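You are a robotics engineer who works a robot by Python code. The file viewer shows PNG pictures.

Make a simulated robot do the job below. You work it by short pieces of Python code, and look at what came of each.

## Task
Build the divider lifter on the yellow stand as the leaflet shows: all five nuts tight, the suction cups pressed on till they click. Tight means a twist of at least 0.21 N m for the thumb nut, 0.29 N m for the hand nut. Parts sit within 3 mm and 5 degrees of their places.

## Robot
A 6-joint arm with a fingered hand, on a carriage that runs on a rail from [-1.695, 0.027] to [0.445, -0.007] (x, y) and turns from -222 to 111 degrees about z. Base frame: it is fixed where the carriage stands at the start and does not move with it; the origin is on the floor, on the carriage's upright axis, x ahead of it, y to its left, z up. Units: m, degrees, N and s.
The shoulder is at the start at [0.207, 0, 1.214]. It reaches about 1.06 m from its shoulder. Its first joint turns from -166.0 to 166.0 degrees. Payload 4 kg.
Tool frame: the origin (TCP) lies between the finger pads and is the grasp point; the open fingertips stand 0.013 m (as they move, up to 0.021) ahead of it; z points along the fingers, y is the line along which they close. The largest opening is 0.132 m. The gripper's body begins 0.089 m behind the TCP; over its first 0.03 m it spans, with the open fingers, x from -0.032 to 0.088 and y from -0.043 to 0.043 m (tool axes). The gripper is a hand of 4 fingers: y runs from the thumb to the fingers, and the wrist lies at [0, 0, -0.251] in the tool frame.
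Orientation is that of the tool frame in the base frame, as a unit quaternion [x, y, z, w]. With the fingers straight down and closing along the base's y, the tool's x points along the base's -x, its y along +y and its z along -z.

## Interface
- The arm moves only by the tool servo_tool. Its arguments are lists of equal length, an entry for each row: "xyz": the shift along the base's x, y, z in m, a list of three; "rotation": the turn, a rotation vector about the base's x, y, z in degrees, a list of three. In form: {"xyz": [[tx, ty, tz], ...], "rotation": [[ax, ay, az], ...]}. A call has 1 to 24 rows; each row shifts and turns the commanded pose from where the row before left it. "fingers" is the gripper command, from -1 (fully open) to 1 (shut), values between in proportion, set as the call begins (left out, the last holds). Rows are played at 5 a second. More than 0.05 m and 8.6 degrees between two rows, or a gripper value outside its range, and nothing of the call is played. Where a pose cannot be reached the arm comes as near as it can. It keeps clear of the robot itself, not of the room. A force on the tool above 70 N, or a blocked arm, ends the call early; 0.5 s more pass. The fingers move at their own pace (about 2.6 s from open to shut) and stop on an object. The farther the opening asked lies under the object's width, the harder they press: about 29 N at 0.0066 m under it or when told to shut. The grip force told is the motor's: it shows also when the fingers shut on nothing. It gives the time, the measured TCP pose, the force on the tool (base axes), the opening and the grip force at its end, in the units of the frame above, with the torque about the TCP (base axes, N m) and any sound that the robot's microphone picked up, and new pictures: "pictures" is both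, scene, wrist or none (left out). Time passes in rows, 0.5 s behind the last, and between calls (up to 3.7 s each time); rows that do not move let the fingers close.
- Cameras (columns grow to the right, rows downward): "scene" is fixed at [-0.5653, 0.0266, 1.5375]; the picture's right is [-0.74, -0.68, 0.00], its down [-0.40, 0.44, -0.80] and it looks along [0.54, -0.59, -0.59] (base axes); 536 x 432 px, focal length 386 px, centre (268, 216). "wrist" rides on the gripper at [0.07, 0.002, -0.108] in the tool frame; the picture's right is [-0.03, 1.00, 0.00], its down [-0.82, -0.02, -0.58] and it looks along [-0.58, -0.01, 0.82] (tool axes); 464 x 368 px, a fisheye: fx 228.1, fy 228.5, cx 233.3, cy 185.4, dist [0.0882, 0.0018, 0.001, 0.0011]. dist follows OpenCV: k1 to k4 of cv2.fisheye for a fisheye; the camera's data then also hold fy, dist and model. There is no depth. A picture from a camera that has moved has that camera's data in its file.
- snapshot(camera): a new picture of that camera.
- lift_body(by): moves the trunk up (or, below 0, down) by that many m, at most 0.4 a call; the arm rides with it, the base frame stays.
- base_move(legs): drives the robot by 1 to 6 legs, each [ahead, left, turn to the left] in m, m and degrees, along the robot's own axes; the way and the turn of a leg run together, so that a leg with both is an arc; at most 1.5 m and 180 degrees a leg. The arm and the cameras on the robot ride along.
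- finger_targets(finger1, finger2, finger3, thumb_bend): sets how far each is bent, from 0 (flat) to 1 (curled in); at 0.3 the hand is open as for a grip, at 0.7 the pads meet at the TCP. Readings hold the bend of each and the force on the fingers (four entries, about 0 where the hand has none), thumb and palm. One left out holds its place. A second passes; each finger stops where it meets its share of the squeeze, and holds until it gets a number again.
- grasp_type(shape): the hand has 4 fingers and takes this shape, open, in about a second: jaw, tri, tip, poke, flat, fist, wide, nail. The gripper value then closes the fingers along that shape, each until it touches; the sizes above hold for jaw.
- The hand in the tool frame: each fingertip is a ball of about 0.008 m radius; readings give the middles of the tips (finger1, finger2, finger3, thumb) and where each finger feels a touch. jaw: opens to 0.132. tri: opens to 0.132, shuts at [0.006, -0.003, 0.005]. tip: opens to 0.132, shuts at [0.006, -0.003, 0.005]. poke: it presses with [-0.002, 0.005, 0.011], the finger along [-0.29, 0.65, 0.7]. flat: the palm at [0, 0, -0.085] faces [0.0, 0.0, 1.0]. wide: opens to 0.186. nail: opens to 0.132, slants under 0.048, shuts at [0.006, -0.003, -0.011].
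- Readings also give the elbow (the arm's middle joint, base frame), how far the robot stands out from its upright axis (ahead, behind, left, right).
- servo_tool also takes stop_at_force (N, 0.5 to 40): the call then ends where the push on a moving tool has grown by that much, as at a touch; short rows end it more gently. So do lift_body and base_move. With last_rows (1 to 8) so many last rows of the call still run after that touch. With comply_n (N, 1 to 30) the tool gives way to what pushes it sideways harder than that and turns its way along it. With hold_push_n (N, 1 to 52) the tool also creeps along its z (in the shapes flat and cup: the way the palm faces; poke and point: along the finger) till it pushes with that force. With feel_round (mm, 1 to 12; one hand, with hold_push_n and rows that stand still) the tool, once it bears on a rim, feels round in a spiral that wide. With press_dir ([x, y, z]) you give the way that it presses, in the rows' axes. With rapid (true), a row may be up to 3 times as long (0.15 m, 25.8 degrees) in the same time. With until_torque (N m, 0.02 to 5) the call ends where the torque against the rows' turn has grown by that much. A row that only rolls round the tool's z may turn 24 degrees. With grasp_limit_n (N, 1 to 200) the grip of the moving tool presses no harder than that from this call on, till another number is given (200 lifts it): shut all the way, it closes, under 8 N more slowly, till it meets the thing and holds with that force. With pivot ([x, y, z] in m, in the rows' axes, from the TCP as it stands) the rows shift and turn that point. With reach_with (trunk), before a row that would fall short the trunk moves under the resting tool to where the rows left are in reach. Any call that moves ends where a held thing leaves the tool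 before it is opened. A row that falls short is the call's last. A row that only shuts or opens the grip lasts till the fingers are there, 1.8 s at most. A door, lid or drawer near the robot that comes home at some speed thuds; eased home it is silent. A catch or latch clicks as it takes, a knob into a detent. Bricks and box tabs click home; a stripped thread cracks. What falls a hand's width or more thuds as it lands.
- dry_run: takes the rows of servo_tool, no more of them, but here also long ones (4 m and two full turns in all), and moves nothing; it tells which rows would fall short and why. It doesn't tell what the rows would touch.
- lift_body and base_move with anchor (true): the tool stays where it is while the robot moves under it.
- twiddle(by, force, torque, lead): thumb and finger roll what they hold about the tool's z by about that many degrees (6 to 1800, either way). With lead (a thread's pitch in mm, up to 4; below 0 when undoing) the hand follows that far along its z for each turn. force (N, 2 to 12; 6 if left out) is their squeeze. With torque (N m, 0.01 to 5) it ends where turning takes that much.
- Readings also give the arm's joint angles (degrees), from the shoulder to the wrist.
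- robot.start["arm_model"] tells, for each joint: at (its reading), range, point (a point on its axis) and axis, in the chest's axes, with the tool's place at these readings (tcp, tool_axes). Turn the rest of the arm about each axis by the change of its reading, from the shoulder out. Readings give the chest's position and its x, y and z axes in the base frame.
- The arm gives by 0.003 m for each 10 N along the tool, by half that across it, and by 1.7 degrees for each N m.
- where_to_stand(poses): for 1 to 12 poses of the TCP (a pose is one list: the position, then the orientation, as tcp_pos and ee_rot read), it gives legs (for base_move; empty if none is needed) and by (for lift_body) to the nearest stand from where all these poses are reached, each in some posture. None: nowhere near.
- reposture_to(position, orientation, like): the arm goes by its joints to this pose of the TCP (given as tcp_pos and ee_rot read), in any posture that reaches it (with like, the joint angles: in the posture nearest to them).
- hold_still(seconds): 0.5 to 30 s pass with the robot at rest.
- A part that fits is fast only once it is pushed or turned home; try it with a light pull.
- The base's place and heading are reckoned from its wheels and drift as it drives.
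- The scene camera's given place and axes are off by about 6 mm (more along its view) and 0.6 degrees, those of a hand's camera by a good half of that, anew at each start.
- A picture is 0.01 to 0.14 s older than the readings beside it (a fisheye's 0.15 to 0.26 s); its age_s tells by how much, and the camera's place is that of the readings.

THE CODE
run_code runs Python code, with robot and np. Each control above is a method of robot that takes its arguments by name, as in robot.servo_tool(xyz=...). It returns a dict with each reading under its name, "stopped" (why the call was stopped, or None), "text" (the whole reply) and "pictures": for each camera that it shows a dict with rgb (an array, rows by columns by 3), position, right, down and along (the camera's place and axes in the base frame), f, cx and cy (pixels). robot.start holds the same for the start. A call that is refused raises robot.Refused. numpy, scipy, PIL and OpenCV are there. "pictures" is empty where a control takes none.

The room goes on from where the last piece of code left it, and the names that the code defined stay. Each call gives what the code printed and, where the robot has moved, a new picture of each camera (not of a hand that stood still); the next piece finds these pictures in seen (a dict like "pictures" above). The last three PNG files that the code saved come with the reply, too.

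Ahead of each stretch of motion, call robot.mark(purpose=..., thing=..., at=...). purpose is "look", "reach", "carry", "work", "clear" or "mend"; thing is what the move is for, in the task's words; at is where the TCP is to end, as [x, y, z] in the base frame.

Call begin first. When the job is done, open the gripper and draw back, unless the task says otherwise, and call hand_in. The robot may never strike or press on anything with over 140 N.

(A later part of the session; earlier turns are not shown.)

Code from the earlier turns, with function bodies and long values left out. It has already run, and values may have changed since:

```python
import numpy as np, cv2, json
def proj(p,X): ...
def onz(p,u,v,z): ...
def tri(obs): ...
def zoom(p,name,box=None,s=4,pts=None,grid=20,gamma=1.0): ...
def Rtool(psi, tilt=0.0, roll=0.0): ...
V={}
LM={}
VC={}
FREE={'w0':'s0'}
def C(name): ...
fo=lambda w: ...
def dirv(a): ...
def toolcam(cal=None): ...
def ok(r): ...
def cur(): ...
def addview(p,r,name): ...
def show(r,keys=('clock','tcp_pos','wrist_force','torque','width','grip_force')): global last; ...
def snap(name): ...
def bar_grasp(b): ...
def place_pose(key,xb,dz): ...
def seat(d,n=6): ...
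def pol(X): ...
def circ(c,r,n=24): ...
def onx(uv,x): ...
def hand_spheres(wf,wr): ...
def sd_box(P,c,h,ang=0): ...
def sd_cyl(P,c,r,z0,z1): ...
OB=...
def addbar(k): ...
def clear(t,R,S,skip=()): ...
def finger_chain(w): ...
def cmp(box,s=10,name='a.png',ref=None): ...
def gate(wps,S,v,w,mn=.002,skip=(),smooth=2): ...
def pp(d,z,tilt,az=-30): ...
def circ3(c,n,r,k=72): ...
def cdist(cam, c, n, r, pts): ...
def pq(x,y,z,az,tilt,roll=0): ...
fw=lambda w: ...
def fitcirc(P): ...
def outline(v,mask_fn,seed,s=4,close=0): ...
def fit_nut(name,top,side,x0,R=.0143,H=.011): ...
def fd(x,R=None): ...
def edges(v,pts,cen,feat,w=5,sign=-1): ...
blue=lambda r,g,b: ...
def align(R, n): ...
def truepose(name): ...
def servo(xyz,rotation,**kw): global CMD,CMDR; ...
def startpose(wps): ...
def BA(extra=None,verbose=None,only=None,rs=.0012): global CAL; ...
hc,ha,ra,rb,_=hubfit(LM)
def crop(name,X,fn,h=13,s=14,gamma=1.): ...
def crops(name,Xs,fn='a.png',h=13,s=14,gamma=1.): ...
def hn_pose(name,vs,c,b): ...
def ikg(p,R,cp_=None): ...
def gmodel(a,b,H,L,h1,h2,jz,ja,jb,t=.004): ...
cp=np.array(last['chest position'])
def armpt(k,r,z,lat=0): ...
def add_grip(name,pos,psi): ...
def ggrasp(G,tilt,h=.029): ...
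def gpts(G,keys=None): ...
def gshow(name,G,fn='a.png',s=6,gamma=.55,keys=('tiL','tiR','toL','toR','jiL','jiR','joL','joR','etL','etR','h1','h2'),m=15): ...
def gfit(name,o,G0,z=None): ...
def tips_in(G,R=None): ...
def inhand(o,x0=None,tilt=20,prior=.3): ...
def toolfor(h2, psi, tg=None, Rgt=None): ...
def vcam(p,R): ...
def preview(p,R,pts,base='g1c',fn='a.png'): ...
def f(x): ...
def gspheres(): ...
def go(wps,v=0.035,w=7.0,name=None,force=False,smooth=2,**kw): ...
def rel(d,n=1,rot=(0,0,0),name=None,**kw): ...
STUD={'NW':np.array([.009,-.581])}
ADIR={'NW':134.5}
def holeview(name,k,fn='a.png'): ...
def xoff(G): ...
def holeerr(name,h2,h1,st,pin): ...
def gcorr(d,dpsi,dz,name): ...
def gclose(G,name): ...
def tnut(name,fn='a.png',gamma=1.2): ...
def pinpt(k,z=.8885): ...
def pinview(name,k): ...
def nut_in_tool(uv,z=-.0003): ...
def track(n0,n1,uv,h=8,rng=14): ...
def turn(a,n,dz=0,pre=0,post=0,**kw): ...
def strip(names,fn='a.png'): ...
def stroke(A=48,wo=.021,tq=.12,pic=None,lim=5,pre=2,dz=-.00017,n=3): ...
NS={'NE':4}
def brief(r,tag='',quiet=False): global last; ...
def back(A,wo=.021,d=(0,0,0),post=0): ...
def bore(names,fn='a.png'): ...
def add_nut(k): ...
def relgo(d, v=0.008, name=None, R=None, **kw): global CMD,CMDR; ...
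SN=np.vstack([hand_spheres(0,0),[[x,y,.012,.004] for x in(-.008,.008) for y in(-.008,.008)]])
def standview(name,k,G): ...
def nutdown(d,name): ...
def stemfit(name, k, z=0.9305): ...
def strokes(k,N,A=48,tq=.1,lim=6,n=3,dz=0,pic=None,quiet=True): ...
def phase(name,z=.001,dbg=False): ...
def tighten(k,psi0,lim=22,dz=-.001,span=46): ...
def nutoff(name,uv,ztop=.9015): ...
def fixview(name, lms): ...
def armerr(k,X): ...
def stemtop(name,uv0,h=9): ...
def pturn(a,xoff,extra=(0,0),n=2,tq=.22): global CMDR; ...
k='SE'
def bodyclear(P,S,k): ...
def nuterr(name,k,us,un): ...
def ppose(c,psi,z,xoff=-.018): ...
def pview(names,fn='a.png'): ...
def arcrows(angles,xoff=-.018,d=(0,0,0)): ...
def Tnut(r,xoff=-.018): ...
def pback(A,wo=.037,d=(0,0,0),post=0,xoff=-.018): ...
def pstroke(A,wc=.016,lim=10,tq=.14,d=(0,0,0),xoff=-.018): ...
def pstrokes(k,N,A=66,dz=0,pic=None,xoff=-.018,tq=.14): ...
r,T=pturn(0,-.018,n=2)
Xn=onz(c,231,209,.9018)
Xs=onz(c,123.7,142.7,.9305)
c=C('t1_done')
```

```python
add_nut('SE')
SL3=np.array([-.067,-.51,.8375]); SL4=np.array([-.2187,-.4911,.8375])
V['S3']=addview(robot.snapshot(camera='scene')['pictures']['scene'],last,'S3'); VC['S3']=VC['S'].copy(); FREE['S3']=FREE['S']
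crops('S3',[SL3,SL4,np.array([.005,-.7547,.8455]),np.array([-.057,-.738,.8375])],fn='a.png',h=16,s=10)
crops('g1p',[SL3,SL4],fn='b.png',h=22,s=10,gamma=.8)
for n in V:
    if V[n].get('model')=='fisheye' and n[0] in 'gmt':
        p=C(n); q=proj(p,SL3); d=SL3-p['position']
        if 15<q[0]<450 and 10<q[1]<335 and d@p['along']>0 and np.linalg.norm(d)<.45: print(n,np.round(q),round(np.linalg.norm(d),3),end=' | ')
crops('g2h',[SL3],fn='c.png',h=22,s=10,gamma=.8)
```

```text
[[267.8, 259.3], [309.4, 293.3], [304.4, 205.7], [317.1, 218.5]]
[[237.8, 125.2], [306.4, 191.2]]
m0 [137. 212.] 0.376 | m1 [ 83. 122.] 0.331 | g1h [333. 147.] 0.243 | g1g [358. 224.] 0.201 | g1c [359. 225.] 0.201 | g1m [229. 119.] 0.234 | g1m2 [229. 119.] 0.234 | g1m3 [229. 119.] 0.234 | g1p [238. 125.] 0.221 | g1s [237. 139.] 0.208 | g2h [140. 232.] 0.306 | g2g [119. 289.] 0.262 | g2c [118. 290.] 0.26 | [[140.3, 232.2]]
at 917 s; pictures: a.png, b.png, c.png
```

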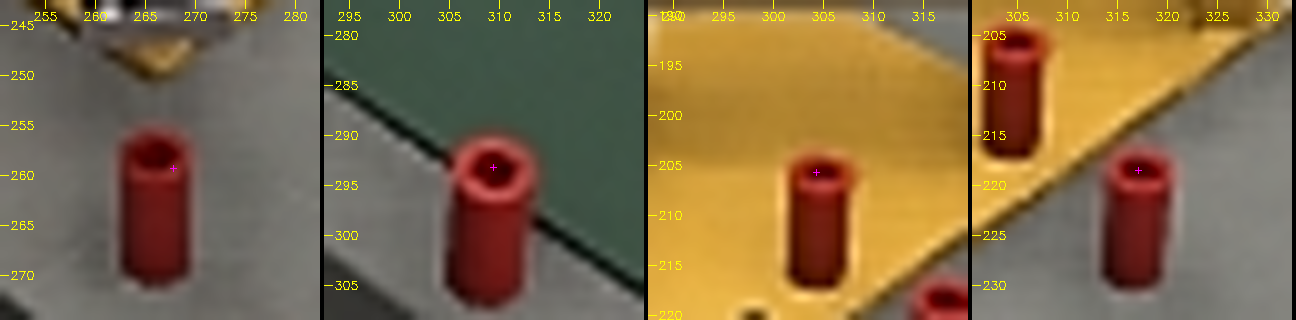

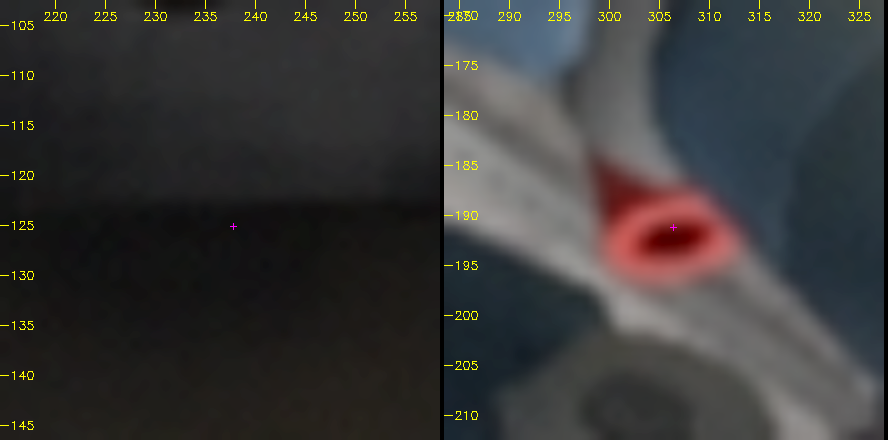

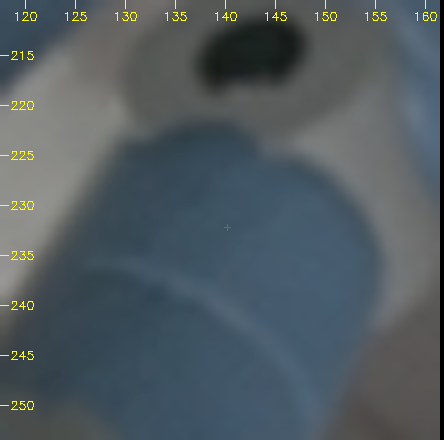

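```python
SL3=onz(C('S3'),266.0,258.0,.8375); print(SL3,np.linalg.norm(SL3[:2]-hc[:2]),np.degrees(np.arctan2(*(SL3-hc)[1::-1])))
print(tri([(C('S3'),266.0,270.3-1.5),(C('g1h'),322,126)]))
OB['sl3']=lambda P: sd_cyl(P,SL3,.0105,.8,.838); OB['sl4']=lambda P: sd_cyl(P,SL4,.0105,.8,.838)
add_grip('gNW',np.r_[STUD['NW']+.0653*dirv(134.3)[:2],.8825],134.3+180)
OB['fitNW']=lambda P: sd_box(P,np.r_[STUD['NW']+.09*dirv(134.3)[:2],.91],np.array([.003,.014,.008]),134.3)
print(last['chest position'],last.get('trunk travel'),robot.start['chest position'],[l for l in last['text'].split('\n') if 'trunk' in l])
cpH=cp+[0,.091,.17]
S=hand_spheres(.04,.04)
for psi in(110,120,134):
    for tilt in(10,15,20):
        R=Rtool(psi,tilt); t=np.r_[SL3[:2],.826]-R@[-.018,0,.0045]
        print(psi,tilt,[(float(a),b) for a,b in clear(t,R,S,skip=('sl3',))[:3]],ikg(t,R,cpH)[0],ikg(t-.09*R[:,2],R,cpH)[0][[3,6]])
```

```text
[-0.0601 -0.5104  0.8375] 0.29412266532749926 134.0115862168592
(array([-0.0624, -0.508 ,  0.8007]), [[0.1, 0.1], [-0.1, 0.3]])
[0.0039, -0.2983, 1.0439] None [0.2072, 0.0012, 1.2142] ['trunk travel left (down, up): [-0.359, 0.269]']
110 10 [(0.0024, 'gNWb'), (0.0026, 'fitNW'), (0.0103, 'table')] [  20.1   52.7    0.   149.1  -12.6  -30.2 -117.8] [ 155.5 -111. ]
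110 15 [(0.0072, 'table'), (0.0093, 'fitNW'), (0.0109, 'gNWb')] [  23.3   54.9    0.   150.8  -16.4  -38.1 -118.3] [ 158.3 -114.1]
110 20 [(0.0042, 'table'), (0.0169, 'fitNW'), (0.0193, 'gNWb')] [  26.8   57.7    0.   152.   -20.1  -45.7 -119.8] [ 160.6 -118.3]
120 10 [(0.0041, 'fitNW'), (0.0056, 'gNWb'), (0.0103, 'table')] [  21.8   52.3    0.   148.   -16.8  -27.7 -125.4] [ 154.  -114.4]
120 15 [(0.0072, 'table'), (0.0114, 'fitNW'), (0.0141, 'gNWb')] [  25.5   54.2    0.   149.3  -22.   -34.3 -125.3] [ 156.1 -117.4]
120 20 [(0.0042, 'table'), (0.019, 'fitNW'), (0.0225, 'gNWb')] [  29.6   56.6    0.   150.2  -26.7  -40.6 -126.2] [ 157.7 -121.1]
134 10 [(0.0059, 'fitNW'), (0.0094, 'gNWb'), (0.0103, 'table')] [  23.4   51.7    0.   146.2  -23.3  -23.7 -134.7] [ 151.5 -114.4]
134 15 [(0.0072, 'table'), (0.0136, 'fitNW'), (0.018, 'gNWb')] [  27.6   53.3    0.   146.9  -30.6  -28.7 -132.6] [ 152.6 -116.3]
134 20 [(0.0042, 'table'), (0.0215, 'fitNW'), (0.0254, 'barNW')] [  31.8   55.1    0.   147.1  -37.1  -33.2 -131.7] [ 153.  -118.3]
at 917 s; pictures: none, as the robot has not moved
```

```python
for dx in(.15,.19,.23):
    c_=cp+[dx,0,0]; print('dx',dx)
    for psi,tilt in((100,15),(115,15),(134,12),(150,15),(165,15)):
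        R=Rtool(psi,tilt); t=np.r_[SL3[:2],.826]-R@[-.018,0,.0045]
        print('  sl3',psi,tilt,[(float(a),b) for a,b in clear(t,R,S,skip=('sl3','table'))[:1]],ikg(t,R,c_)[0],ikg(t-.06*R[:,2],R,c_)[0][[3,6]],ikg(t-.06*R[:,2]+[0,0,.12],R,c_)[0][[3,6]])
    print('  NW nut',[ikg(np.r_[STUD['NW'],.903],Rtool(-45.7+a),c_)[0][[3,6]] for a in(-33,33)],'cup4',ikg([-.467,-.848,.828],Rtool(30),c_),'cup2',ikg([.061,-1.025,.828],Rtool(0),c_)[0][3],'NEnut',ikg([.283,-.586,.903],Rtool(44),c_)[0][3])
```

```text
dx 0.15
  sl3 100 15 [(0.0072, 'fitNW')] [  61.3   18.     0.   153.7   77.6   14.5 -236.9] [ 152.6 -201.8] [ 143.8 -177.5]
  sl3 115 15 [(0.0104, 'fitNW')] [  62.2   19.2    0.   150.4   58.6   17.6 -233.5] [ 148.9 -211.2] [ 140.5 -192.7]
  sl3 134 12 [(0.0089, 'fitNW')] [ 59.4  19.9   0.  146.6  36.7  19.8 132.1] [144.5 144.6] [136.4 155.9]
  sl3 150 15 [(0.0099, 'fitNW')] [ 60.2  22.2   0.  142.8  31.2  25.8 121.3] [140.1 129.6] [132.7 139.1]
  sl3 165 15 [(0.0062, 'fitNW')] [ 58.   23.3   0.  140.   23.4  28.9 116.1] [136.9 121.7] [129.7 128.7]
  NW nut [array([142.2,  51.2]), array([142.2, -14.8])] cup4 (array([ 49.4,  82.1,   0. ,  11.5,   0. ,  82.8, -78.5]), 0.0162) cup2 59.9 NEnut 142.8
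dx 0.19
  sl3 100 15 [(0.0072, 'fitNW')] [  65.1   20.     0.   148.3   62.9   16.2 -225.6] [ 147.3 -201.4] [ 139.1 -181.1]
  sl3 115 15 [(0.0104, 'fitNW')] [  65.7   21.3    0.   144.9   48.5   20.2 -226.5] [143.3 149. ] [135.6 164.5]
  sl3 134 12 [(0.0089, 'fitNW')] [ 62.9  22.2   0.  141.1  30.8  23.  134.9] [139.  143.5] [131.4 153.1]
  sl3 150 15 [(0.0099, 'fitNW')] [ 63.3  24.5   0.  137.2  26.7  29.1 122.9] [134.5 128.9] [127.5 136.9]
  sl3 165 15 [(0.0062, 'fitNW')] [ 61.3  25.7   0.  134.5  20.   32.2 116.6] [131.3 120.6] [124.5 126.3]
  NW nut [array([139.2,  45.2]), array([139.2, -20.8])] cup4 (array([ 51.1,  82.3,   0. ,  11.5,   0. ,  78.4, -80.2]), 0.0351) cup2 57.7 NEnut 144.9
dx 0.23
  sl3 100 15 [(0.0072, 'fitNW')] [  68.1   22.3    0.   142.6   52.    18.7 -217.3] [ 141.6 -200.6] [ 134.  -183.7]
  sl3 115 15 [(0.0104, 'fitNW')] [ 68.4  23.7   0.  139.1  41.1  23.1 138.6] [137.6 149.5] [130.3 162.5]
  sl3 134 12 [(0.0089, 'fitNW')] [ 65.7  24.7   0.  135.4  26.4  26.3 136.8] [133.3 142.9] [126.1 150.9]
  sl3 150 15 [(0.0099, 'fitNW')] [ 66.   27.    0.  131.3  23.2  32.5 124.1] [128.6 128.5] [121.9 135.1]
  sl3 165 15 [(0.0062, 'fitNW')] [ 64.   28.2   0.  128.6  17.3  35.7 116.8] [125.4 119.7] [118.9 124.5]
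  NW nut [array([135.5,  39.9]), array([135.5, -26.1])] cup4 (array([ 52.8,  82.6,   0. ,  11.5,   0. ,  73.8, -81.9]), 0.0546) cup2 54.6 NEnut 146.3
at 917 s; pictures: none, as the robot has not moved
```

```python
N4=np.array([-.3202,-.9955,.816]); Rg=Rtool(35); pg=np.r_[N4[:2],.8158]
p0,R0=cur(); S=hand_spheres(.04,.04)
wps=[(p0+[-.002,0,.05],Rtool(104)),(np.array([.21,-.865,.985]),Rtool(98)),(np.array([-.05,-.92,1.008]),Rtool(70)),(np.array([-.25,-.975,.92]),Rtool(42)),(pg+[0,0,.055],Rg),(pg+[0,0,.028],Rg)]
gate(wps,S,.038,7,mn=.003,skip=('tnSE','studSE','barSE','gSEb'))
robot.mark(purpose='clear',thing='thumb nut',at=(p0+[0,0,.05]).tolist())
r=ok(rel([0,0,0],1,fingers=fo(.04))); snap('t3_done'); CMD=None
robot.mark(purpose='reach',thing='thumb nut',at=pg.tolist())
r=ok(go(wps,v=.038,w=7,name='t4h'))
crops('t4h',[N4],h=28,s=14,gamma=1.)
```

```text
clearance 0.0043 gSWj row 11 of 21
918.1 [0.2781, -0.8434, 0.9051] [-0.2, -0.8, -0.1] [0.01, 0.02, -0.04] 0.0415 0.1 psi 99.98 z [-0.003 -0.   ] q [-25.9, 37.3, 0.0, 90.7, -0.2, 51.9, -73.0] m-cmd [0.7 1.1 1. ]
   | mean force: [-1.03, 0.15, -0.96]
922.9 [-0.3223, -0.9944, 0.8452] [-0.2, -0.1, -0.4] [-0.02, 0.03, -0.02] 0.0415 0.1 psi 34.80 z [ 0.001 -0.002] q [26.1, 65.1, 0.0, 44.9, 0.2, 69.9, -60.1] m-cmd [-1.5  0.8  1. ]
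   | mean force: [-0.02, 0.01, -0.61]
   err mm [-2.1  1.1  1.4]
[[235.9, 159.4]]
at 923 s; pictures: scene, wrist, a.png
```

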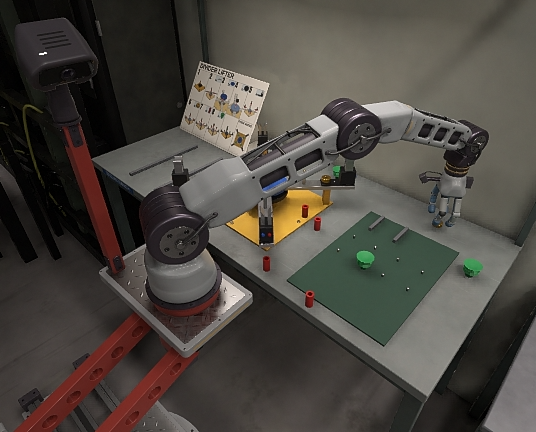

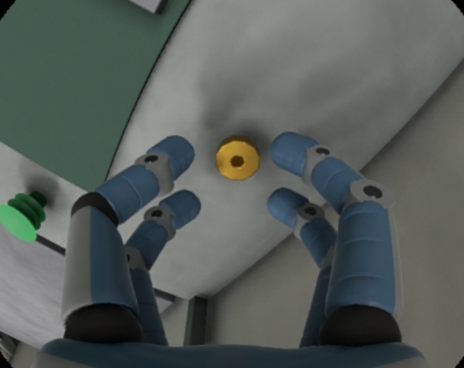

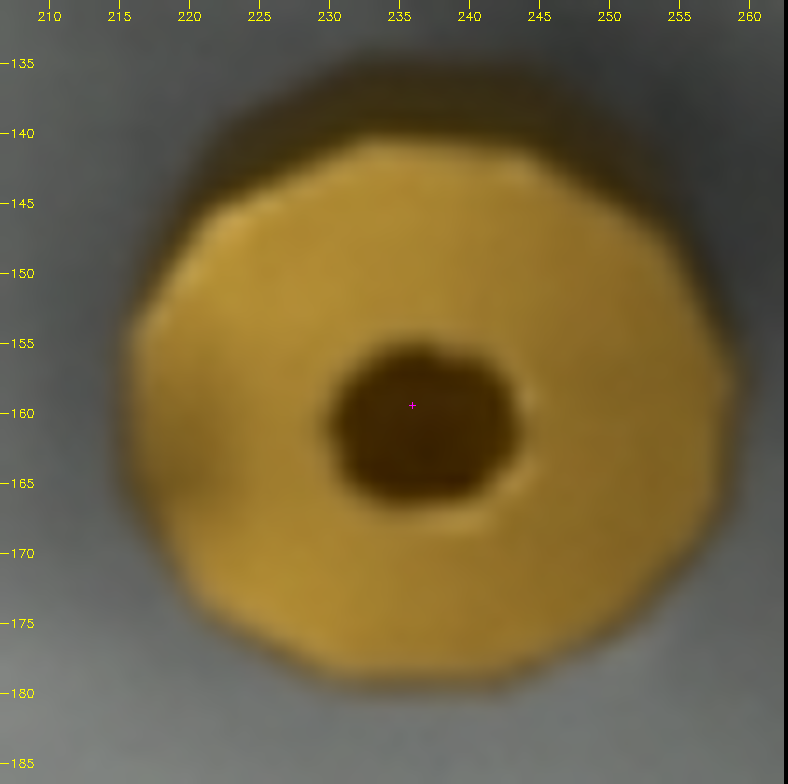

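```python
c=C('t4h'); N4=onz(c,236.7,160.8,.816); tp,_=truepose('t4h'); print(N4,tp,'cup4',onz(c,17,222,.838))
d=np.r_[N4[:2]-tp[:2],.8158-tp[2]]; print(d)
CMD=None; p,R=cur()
r=ok(go([(p+d*[1,1,.4],Rg),(p+d,Rg)],v=.008,name='t4g'))
tnut('t4g')
```

```text
[-0.3208 -0.9965  0.816 ] [-0.3219 -0.9941  0.845 ] cup4 [-0.467  -0.8556  0.838 ]
[ 0.0011 -0.0023 -0.0292]
924.5 [-0.3191, -0.9952, 0.8141] [0.8, 0.1, 0.8] [0.02, -0.01, -0.01] 0.0415 0.0 psi 34.91 z [-0.001 -0.004] q [25.9, 67.1, 0.0, 45.3, 0.2, 67.5, -59.9] m-cmd [ 2.1  1.5 -1.9]
   | mean force: [-0.15, 0.1, 0.32]
   | touch: [-, -, [-0.0183, -0.0282, 0.0141], -]
   err mm [ 2.1  1.5 -1.9]
nominal top centre [232.769 186.758]
at 925 s; pictures: scene, wrist, a.png
```

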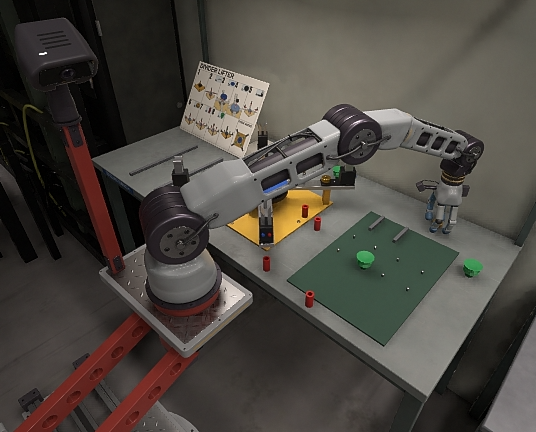

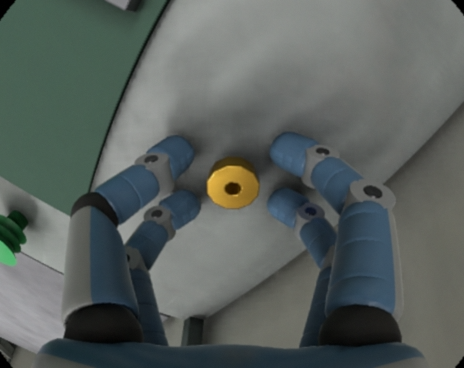

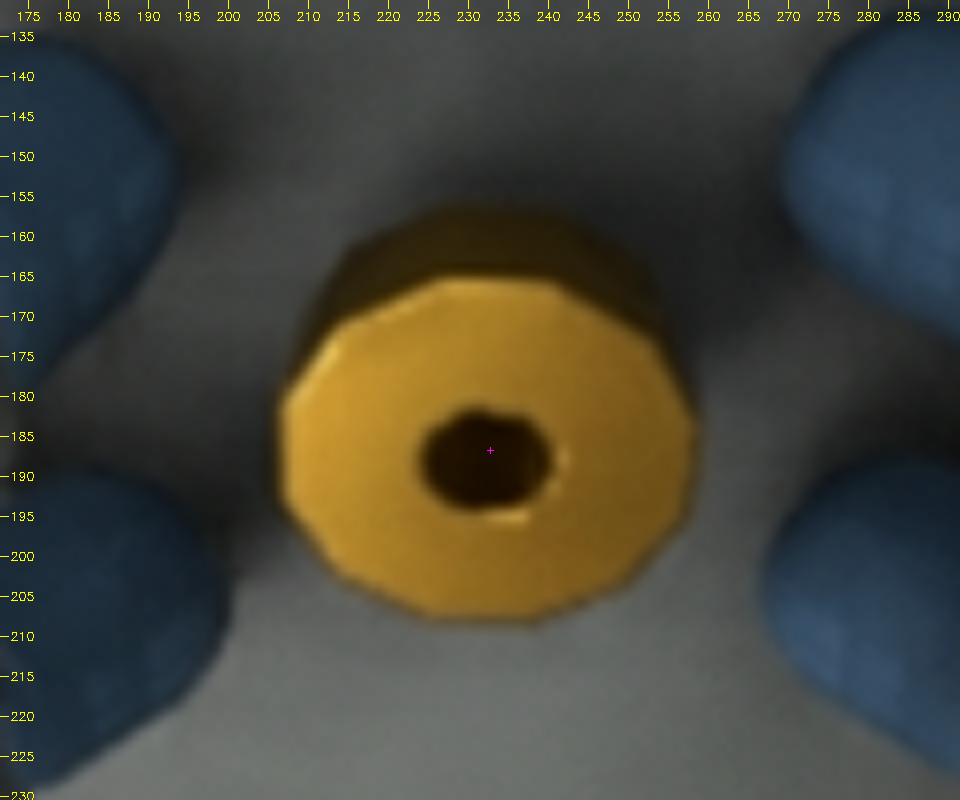

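```python
r=servo([[0,0,.001]]+[[0,0,0]]*7,[[0,0,0]]*8,fingers=1,grasp_limit_n=8); ok(brief(r,'grip')); r=brief(turn(0,1),'grip')
assert sorted(np.array(last['finger forces'])[[0,1,2,4]])[1]>1
p0,R0=cur(); k='NW'; ADIR[k]=134.3
wps=[(p0+[0,0,.045],R0),(np.array([-.275,-.85,.935]),Rtool(15)),(np.array([-.215,-.665,.965]),Rtool(-18))]
gate(wps,SN,.035,7,mn=.003,skip=('table','plate'))
print(min(clear(np.array([-.215+x,-.665,.965]),Rtool(-18),SN)[0] for x in np.linspace(0,.2,11)))
robot.mark(purpose='carry',thing='thumb nut',at=np.r_[STUD[k],.906].tolist())
r=ok(go(wps,v=.035,w=7,name='t4m'))
assert sorted(np.array(last['finger forces'])[[0,1,2,4]])[1]>1
r=robot.base_move(legs=[[.0066,.19,0]]); CMD=None; CMDR=None; show(r); print(r['text'])
cp=np.array(last['chest position']);cR=np.array(last['chest axes']).T
```

```text
grip 926.6 p [-0.3198, -0.9968, 0.8144] psi 34.8 F [0.2, -1.0, 1.3] T [-0.02, -0.01, 0.0] w 0.002 8.5 [1.9, 1.1, 1.7, 0.0, 1.6] []
grip 927.1 p [-0.319, -0.9972, 0.8144] psi 34.9 F [-0.1, 0.1, -0.3] T [0.01, 0.01, 0.0] w 0.0014 5.6 [6.9, 3.7, 6.8, 0.0, 3.4] []
clearance 0.0981 cup3 row 10 of 14
(np.float64(0.0497), 'stemNW')
930.6 [-0.2116, -0.6655, 0.9621] [0.1, -0.9, -0.9] [-0.01, -0.02, -0.01] 0.0001 7.8 psi -18.42 z [0.004 0.001] q [31.6, 12.6, 0.0, 121.9, 0.1, 45.7, -12.3] m-cmd [ 2.4 -0.3 -2. ]
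   | mean force: [0.1, 0.34, -0.43]
   | touch: [[0.0128, 0.0009, 0.0055], [-0.0128, 0.0046, 0.0043], [-0.014, -0.0066, 0.0044], [0.0136, -0.0029, 0.0046]]
   err mm [ 3.4 -0.5 -2.9]
932.3 [-0.0209, -0.6693, 0.9622] [0.3, 0.3, -0.6] [0.0, -0.02, 0.01] 0.0001 8.2 psi -18.42 z [0.004 0.001] q [31.6, 12.7, 0.0, 121.9, 0.1, 45.6, -12.3] m-cmd None
   | touch: [[0.0133, 0.0013, 0.0056], [-0.0123, 0.0046, 0.0042], [-0.0139, -0.0053, 0.0047], [0.014, -0.003, 0.004]]
clock: 932.3
tcp_pos: [-0.0209, -0.6693, 0.9622]
ee_rot: [0.987, -0.16, 0.002, -0.001]
wrist_force: [0.3, 0.3, -0.6]
torque: [0.0, -0.02, 0.01]
width: 0.0001
grip_force: 8.2
shape: tip
bend: [0.72, 0.71, 0.7, 0.71]
finger forces: [9.1, 6.3, 9.3, 0.1, 6.7, 0.0]
fingertips: [[0.0183, 0.0032, 0.0047], [-0.0186, 0.0057, 0.0039], [-0.0182, -0.0072, 0.0045], [0.0187, -0.0053, 0.0043]]
touch: [[0.0133, 0.0013, 0.0056], [-0.0123, 0.0046, 0.0042], [-0.0139, -0.0053, 0.0047], [0.014, -0.003, 0.004]]
joint angles: [31.6, 12.7, 0.0, 121.9, 0.1, 45.6, -12.3]
elbow: [0.1281, -0.4152, 1.4462]
trunk travel left (down, up): [-0.359, 0.269]
robot x, y, heading: [0.1911, -0.0038, -89.0]
stands out: [0.726, 0.3, 0.487, 2.12]
chest position: [0.1968, -0.3018, 1.0423]
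chest axes: [[0.0159, -0.9999, 0.0], [0.9999, 0.0159, 0.0], [0.0, 0.0, 1.0]]
at 932 s; pictures: scene, wrist
```

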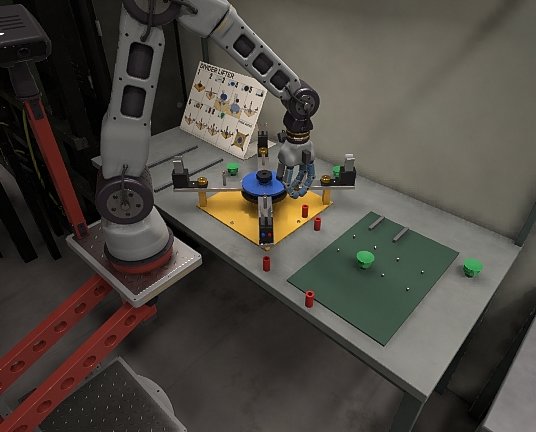

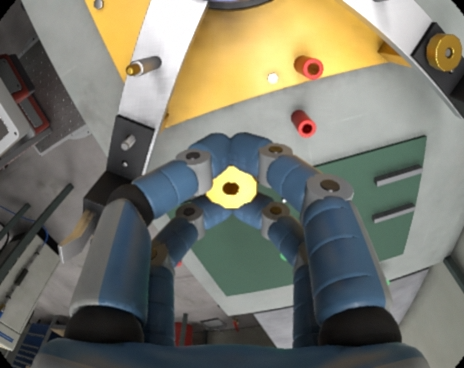

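```python
r=brief(robot.hold_still(seconds=.5),'rest'); snap('t4n')
crops('t4n',[LM['scrW'],LM['scrN'],np.r_[STUD['NW'],.9005],armpt('NW',.1243,.9305),np.r_[STUD['SW'],.9018]],h=14,s=10)
print(tri([(C('t4n'),*proj(C('t4n'),LM['scrW'])),(C('t2_y'),142.3,19.8)]))
tnut('t4n','b.png',gamma=1.5)
```

```text
rest 932.8 p [-0.0207, -0.6693, 0.9628] psi -18.4 F [-0.3, 0.4, -1.1] T [-0.02, -0.01, -0.02] w 0.0001 8.1 [9.1, 6.3, 9.3, 0.1, 6.7] []
[[271.4, 76.4], [97.7, 2.6], [124.0, 146.1], [128.9, 67.1], [446.5, 50.7]]
(array([-0.0008, -0.7199,  0.8096]), [[0.0, 0.0], [0.0, -0.0]])
nominal top centre [232.769 186.758]
at 933 s; pictures: scene, wrist, a.png, b.png
```

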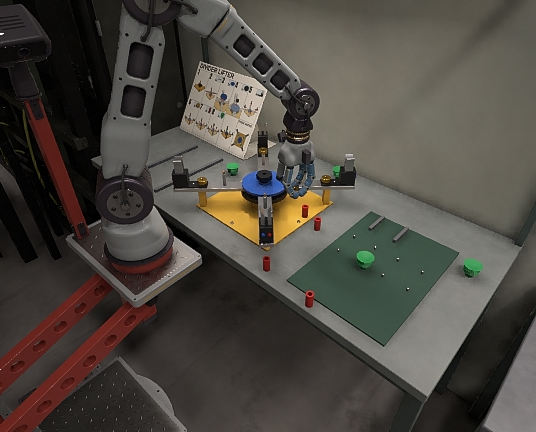

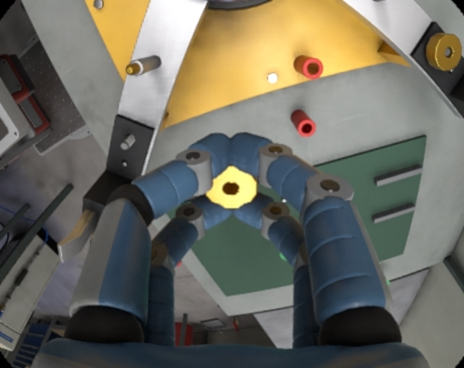

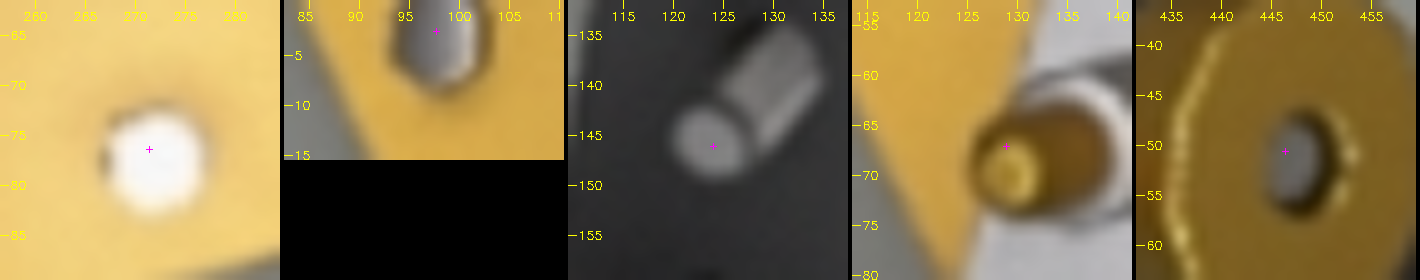

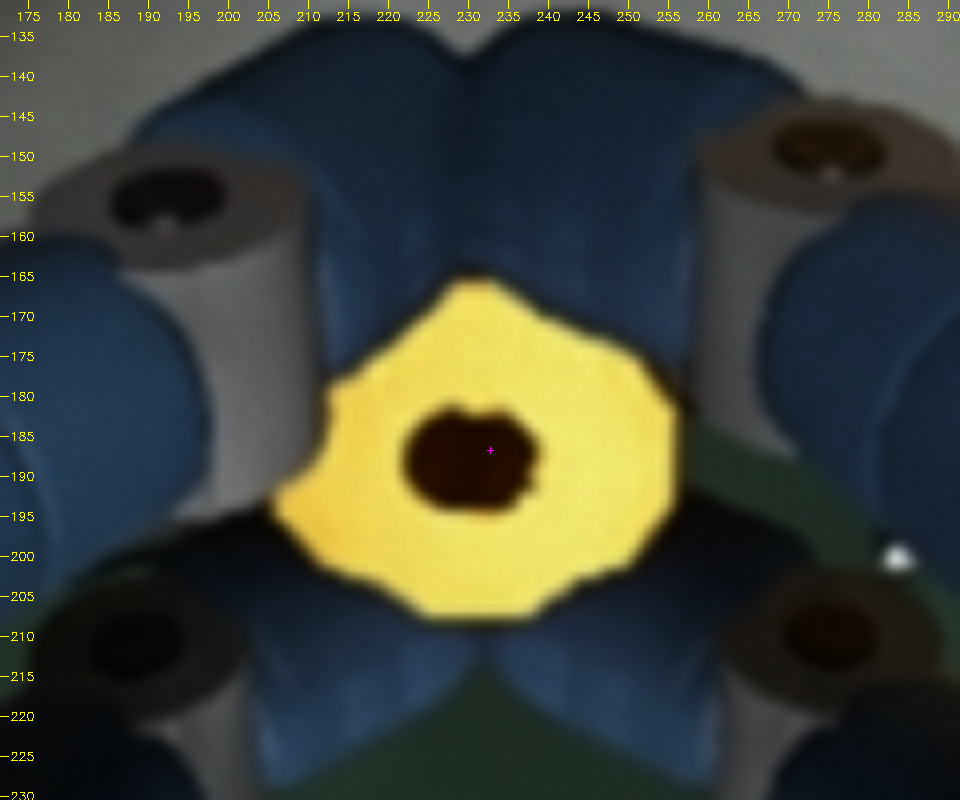

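```python
un=(230.3,188.0); Rh=Rtool(ADIR[k]-180+18); nt=nut_in_tool(un,z=-.0015); nt[0]=0
st=onz(C('t4n'),123.7,145.7,.9005); print(st)
ph=np.r_[st[:2]-(Rh@nt)[:2],.9215]
wps=[(ph+[-.004,-.02,.022],Rtool(-26)),(ph+[0,0,.008],Rh),(ph,Rh)]
gate(wps,SN,.02,7,mn=.003,skip=('table','plate'))
r=ok(go(wps,v=.02,w=7,name='t4p'))
GS=np.r_[STUD[k]+.0653*dirv(ADIR[k])[:2],.8838,np.radians(ADIR[k]-180)]
standview('t4p',k,GS)
```

```text
[ 0.0071 -0.5812  0.9005]
clearance 0.0045 studNW row 6 of 7
935.3 [0.0056, -0.5827, 0.9204] [-0.2, 0.0, -0.8] [-0.03, 0.02, 0.02] 0.0001 8.1 psi -27.66 z [-0.003  0.005] q [34.9, 7.2, 0.0, 138.1, -0.5, 34.7, -5.9] m-cmd [-0.6 -0.2 -0.8]
   | mean force: [-0.02, 0.15, -0.54]
   | touch: [[0.0132, 0.0, 0.0049], [-0.013, 0.0043, 0.0049], [-0.0147, -0.0061, 0.0048], [0.0144, -0.0026, 0.004]]
   err mm [-0.9 -0.3 -1.1]
[[183.7, 244.6], [174.7, 319.8], [237.0, 255.1], [226.8, 327.3], [211.0, 130.3], [262.5, 144.5], [264.9, 51.6], [280.1, 58.3]]
at 935 s; pictures: scene, wrist, a.png
```

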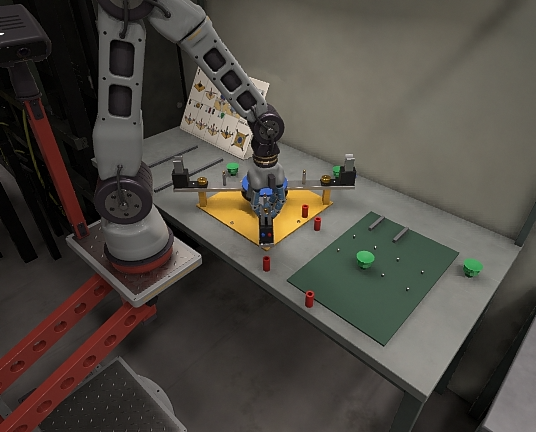

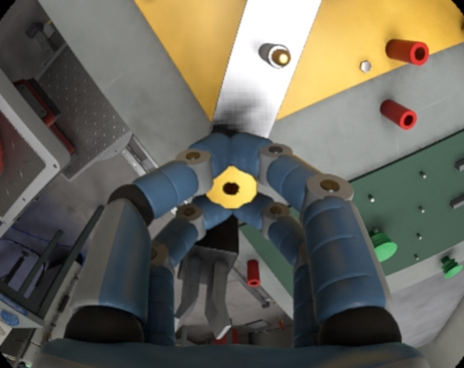

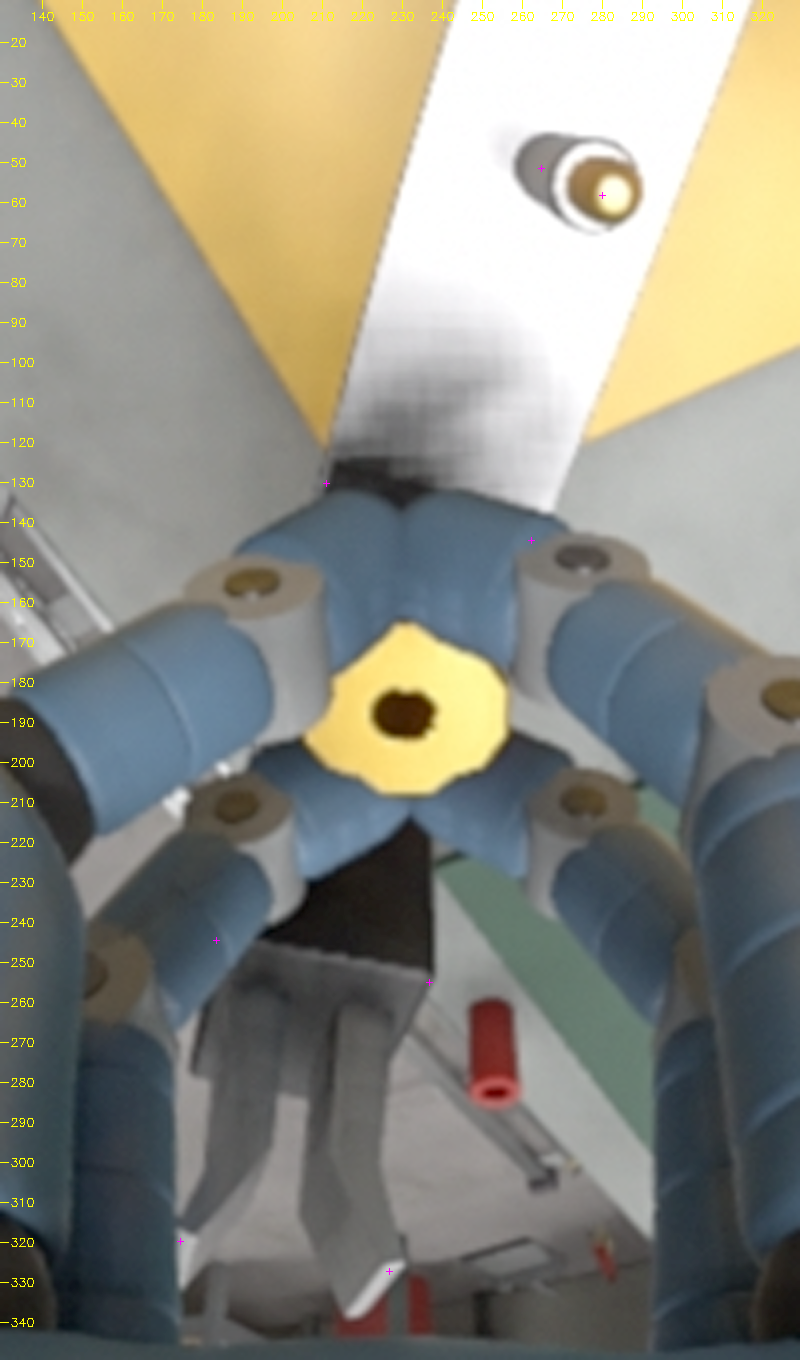

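```python
us=np.array((282.8,58.2)); d=nuterr('t4p',k,us,un)
Gf=gfit('t4p',dict(etL=(211.7,126),tiR=(238,253.7),jiR=(228.5,325),jiL=(176.5,317.5)),GS,z=.8838); print(gpts(Gf)['h2'][:2],onz(C('t4p'),*us,.9305)[:2]+.0705*dirv(ADIR[k])[:2])
CMD=None
r=ok(rel([d[0]*.9,d[1]*.9,-.003],1,name='t4q'))
us=track('t4p','t4q',us,h=7,rng=16)[0]; d=nuterr('t4q',k,us,un)
```

```text
stem [ 0.0553 -0.6326  0.9305] tcp [ 0.006  -0.5829  0.9209] d mm [-0.6 -0.5]
G [-0.0375 -0.5366  0.8835] -45.39 res [ 0.2  0.7  0.5 -1.2  0.1  0.3 -0.7  0.3 -0.1]
[ 0.0084 -0.5831] [ 0.0061 -0.5821]
936.0 [0.0072, -0.582, 0.9174] [0.1, 0.3, -1.7] [0.0, -0.02, 0.02] 0.0001 7.6 psi -27.66 z [-0.003  0.003] q [34.9, 7.8, 0.0, 138.3, -0.5, 33.9, -5.8] m-cmd [2.1 1.1 0. ]
   | mean force: [-0.12, -0.28, -0.73]
   | touch: [[0.0125, 0.001, 0.0054], [-0.0134, 0.0042, 0.0039], [-0.014, -0.006, 0.0047], [0.014, -0.003, 0.0039]]
stem [ 0.0574 -0.6322  0.9305] tcp [ 0.0069 -0.5824  0.918 ] d mm [ 0.7 -0.5]
at 936 s; pictures: scene, wrist
```

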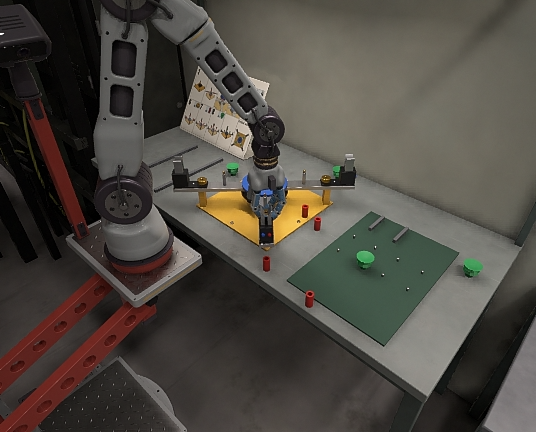

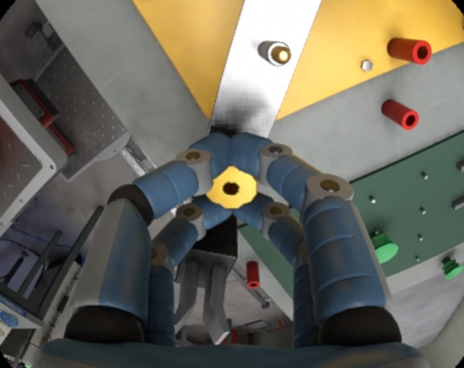

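```python
r=servo([[.0005,-.0004,-.0015]]+[[0,0,-.0015]]*9,[[0,0,0]]*10,stop_at_force=4); show(r)
r=rel([0,0,0],2,name='t4s'); print(last['finger forces']); tnut('t4s',gamma=.7)
us=track('t4q','t4s',us,h=7,rng=20)[0]; d=nuterr('t4s',k,us,un)
```

```text
938.2 [0.0078, -0.5832, 0.906] [4.4, -2.2, -1.7] [0.01, -0.03, 0.01] 0.0001 8.4 psi -27.77 z [-0.004  0.001] q [34.8, 9.2, 0.0, 138.8, -0.5, 32.0, -5.7] m-cmd [1.5 0.8 0. ]
   | touch: [[0.0129, 0.0005, 0.0051], [-0.0124, 0.003, 0.0036], [-0.0134, -0.0057, 0.0057], [0.0139, -0.003, 0.0035]]
   | stopped in row 9: the force on the tool changed by as much as was asked; the commanded pose now lies on the row's line, as far along as the tool got
938.7 [0.0076, -0.5834, 0.9061] [5.9, -1.7, -2.9] [0.0, 0.01, 0.0] 0.0001 8.1 psi -27.77 z [-0.001  0.002] q [34.8, 9.2, 0.0, 138.7, -0.4, 32.1, -5.7] m-cmd [1.3 0.6 0.1]
   | mean force: [4.86, -1.97, -2.04]
   | touch: [[0.0143, 0.0013, 0.005], [-0.0131, 0.0036, 0.0032], [-0.0135, -0.006, 0.0047], [0.0132, -0.0035, 0.0042]]
[11.5, 6.2, 8.6, 0.0, 8.7, 0.0]
nominal top centre [232.769 186.758]
stem [ 0.0562 -0.6326  0.9305] tcp [ 0.0069 -0.5842  0.9067] d mm [-0.6  0.8]
at 939 s; pictures: scene, wrist, a.png
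```

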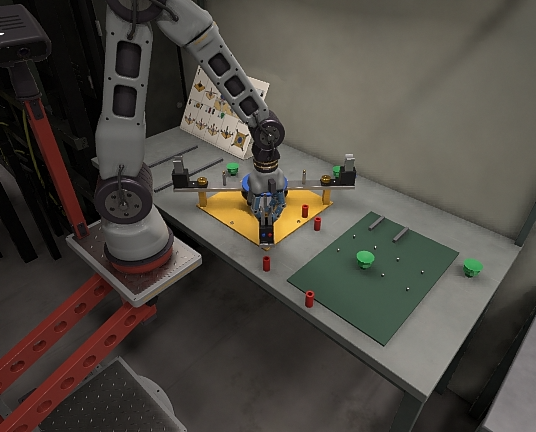

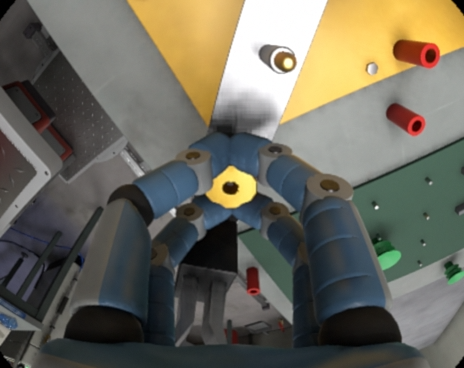

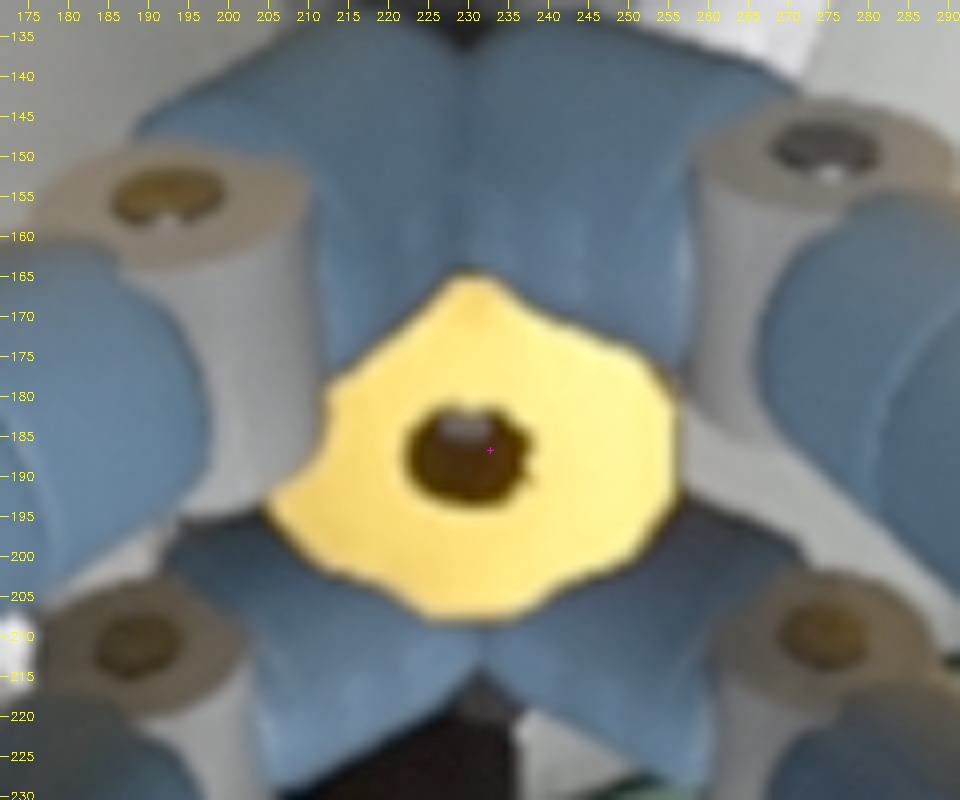

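```python
robot.mark(purpose='work',thing='thumb nut',at=np.array(last['tcp_pos']).tolist())
NS[k]=1
p,R=cur(); tp,Rt=truepose('t4s'); NUTC=.5*(p+tp)+Rt@[0,-.0014,0]+[.0006,-.0003,0]; print(NUTC)
r=brief(servo([[.0006,-.0003,0]]+[[0,0,0]]*2,[[0,0,-14]]*3,until_torque=.12),'first')
assert not r['stopped']
r=brief(turn(0,1,fingers=fo(.04),grasp_limit_n=200),'open')
c0=ADIR[k]-180
wps=[ppose(NUTC,c0-4,.9055,-.015),ppose(NUTC,c0+16,.9055),ppose(NUTC,c0+33,.9055)]
gate(wps,hand_spheres(.041,.041),.012,8.3,mn=.003,skip=('studNW','barNW','gNWb'))
CMD=None
r=ok(go(wps,v=.012,w=8.3,name='t4_0',smooth=1))
q=proj(toolcam(),[-.018,0,-.002]); print(q)
zoom(V['t4_0'],'a.png',(150,130,320,270),6,pts=q,grid=5,gamma=.8)
```

```text
[ 0.0085 -0.5829  0.9064]
first 939.7 p [0.0063, -0.5823, 0.9066] psi -69.4 F [2.7, -1.1, -2.6] T [0.0, -0.03, 0.01] w 0.0001 7.9 [11.0, 6.8, 9.9, 0.0, 8.1] []
open 941.5 p [0.0069, -0.5822, 0.9083] psi -69.4 F [-0.2, 0.2, 0.5] T [0.0, 0.03, 0.01] w 0.041 0.2 [0.0, 0.1, 0.1, 0.1, 0.0] []
clearance 0.0069 stemNW row 8 of 9
943.8 [0.025, -0.5877, 0.9042] [-0.7, -0.9, 0.8] [0.02, -0.02, -0.02] 0.041 0.1 psi -13.21 z [ 0.002 -0.004] q [32.0, 8.7, 0.0, 140.0, 0.4, 31.1, -18.3] m-cmd [-1.1 -0.9 -1.3]
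   | mean force: [0.16, 0.19, 0.43]
   err mm [-1.1 -0.9 -1.3]
[233.5324 212.2863]
at 944 s; pictures: scene, wrist, a.png
```

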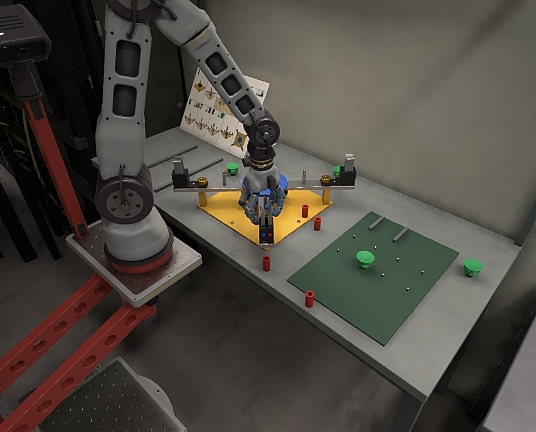

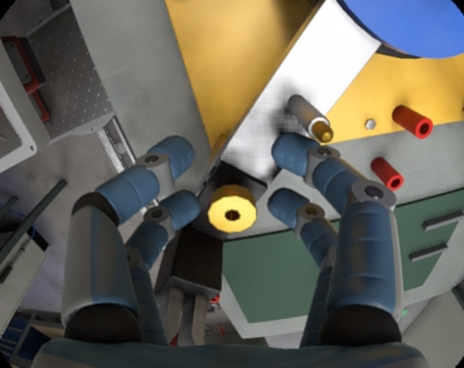

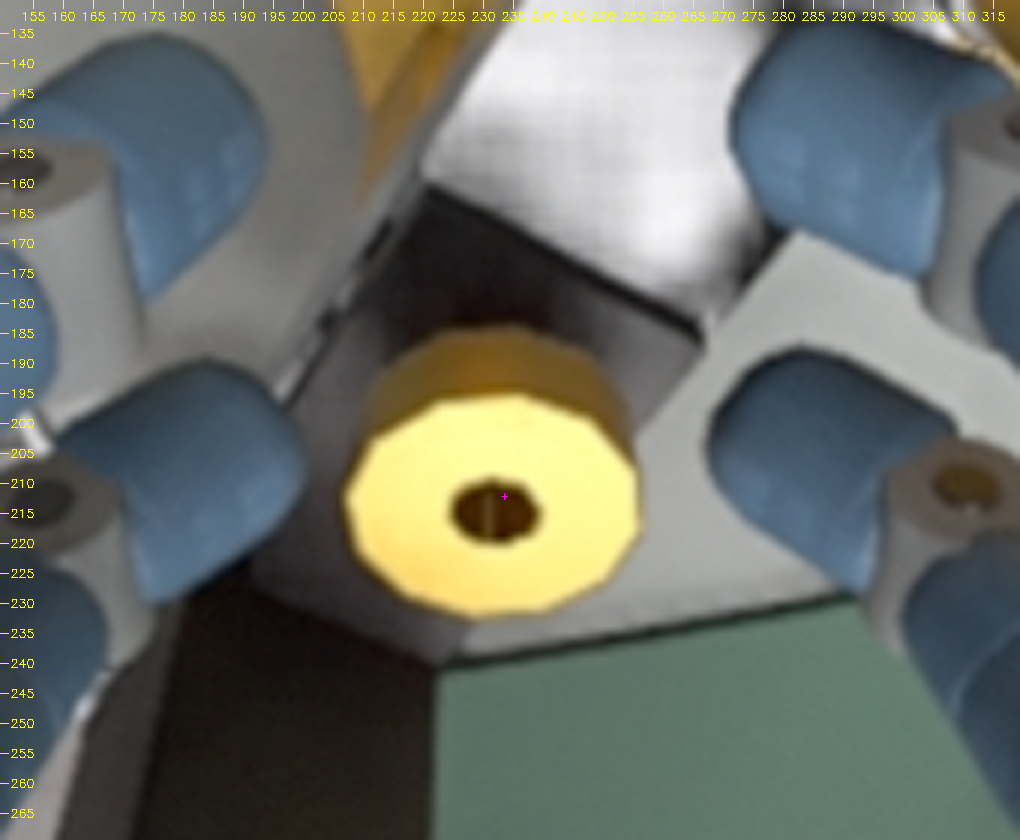

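```python
r=pstrokes(k,12,dz=-.00006,pic='t4_12'); pview(['t4_0','t4_12'])
```

```text
2:0.05/1/8 3:0.07/2/8 4:0.03/3/8 5:0.04/4/8 6:0.03/4/7 7:0.03/4/6 8:0.02/5/7 9:0.04/5/8 10:-0.02/2/6 11:-0.02/6/7 12:0.05/4/7 13:0.06/4/8
end 1020.1 p [0.0273, -0.5884, 0.9048] psi -13.3 F [0.1, 0.5, -0.2] T [-0.01, -0.01, 0.04] w 0.0375 0.1 [0.0, 0.0, 0.0, 0.0, 0.1] []
at 1020 s; pictures: scene, wrist, a.png
```

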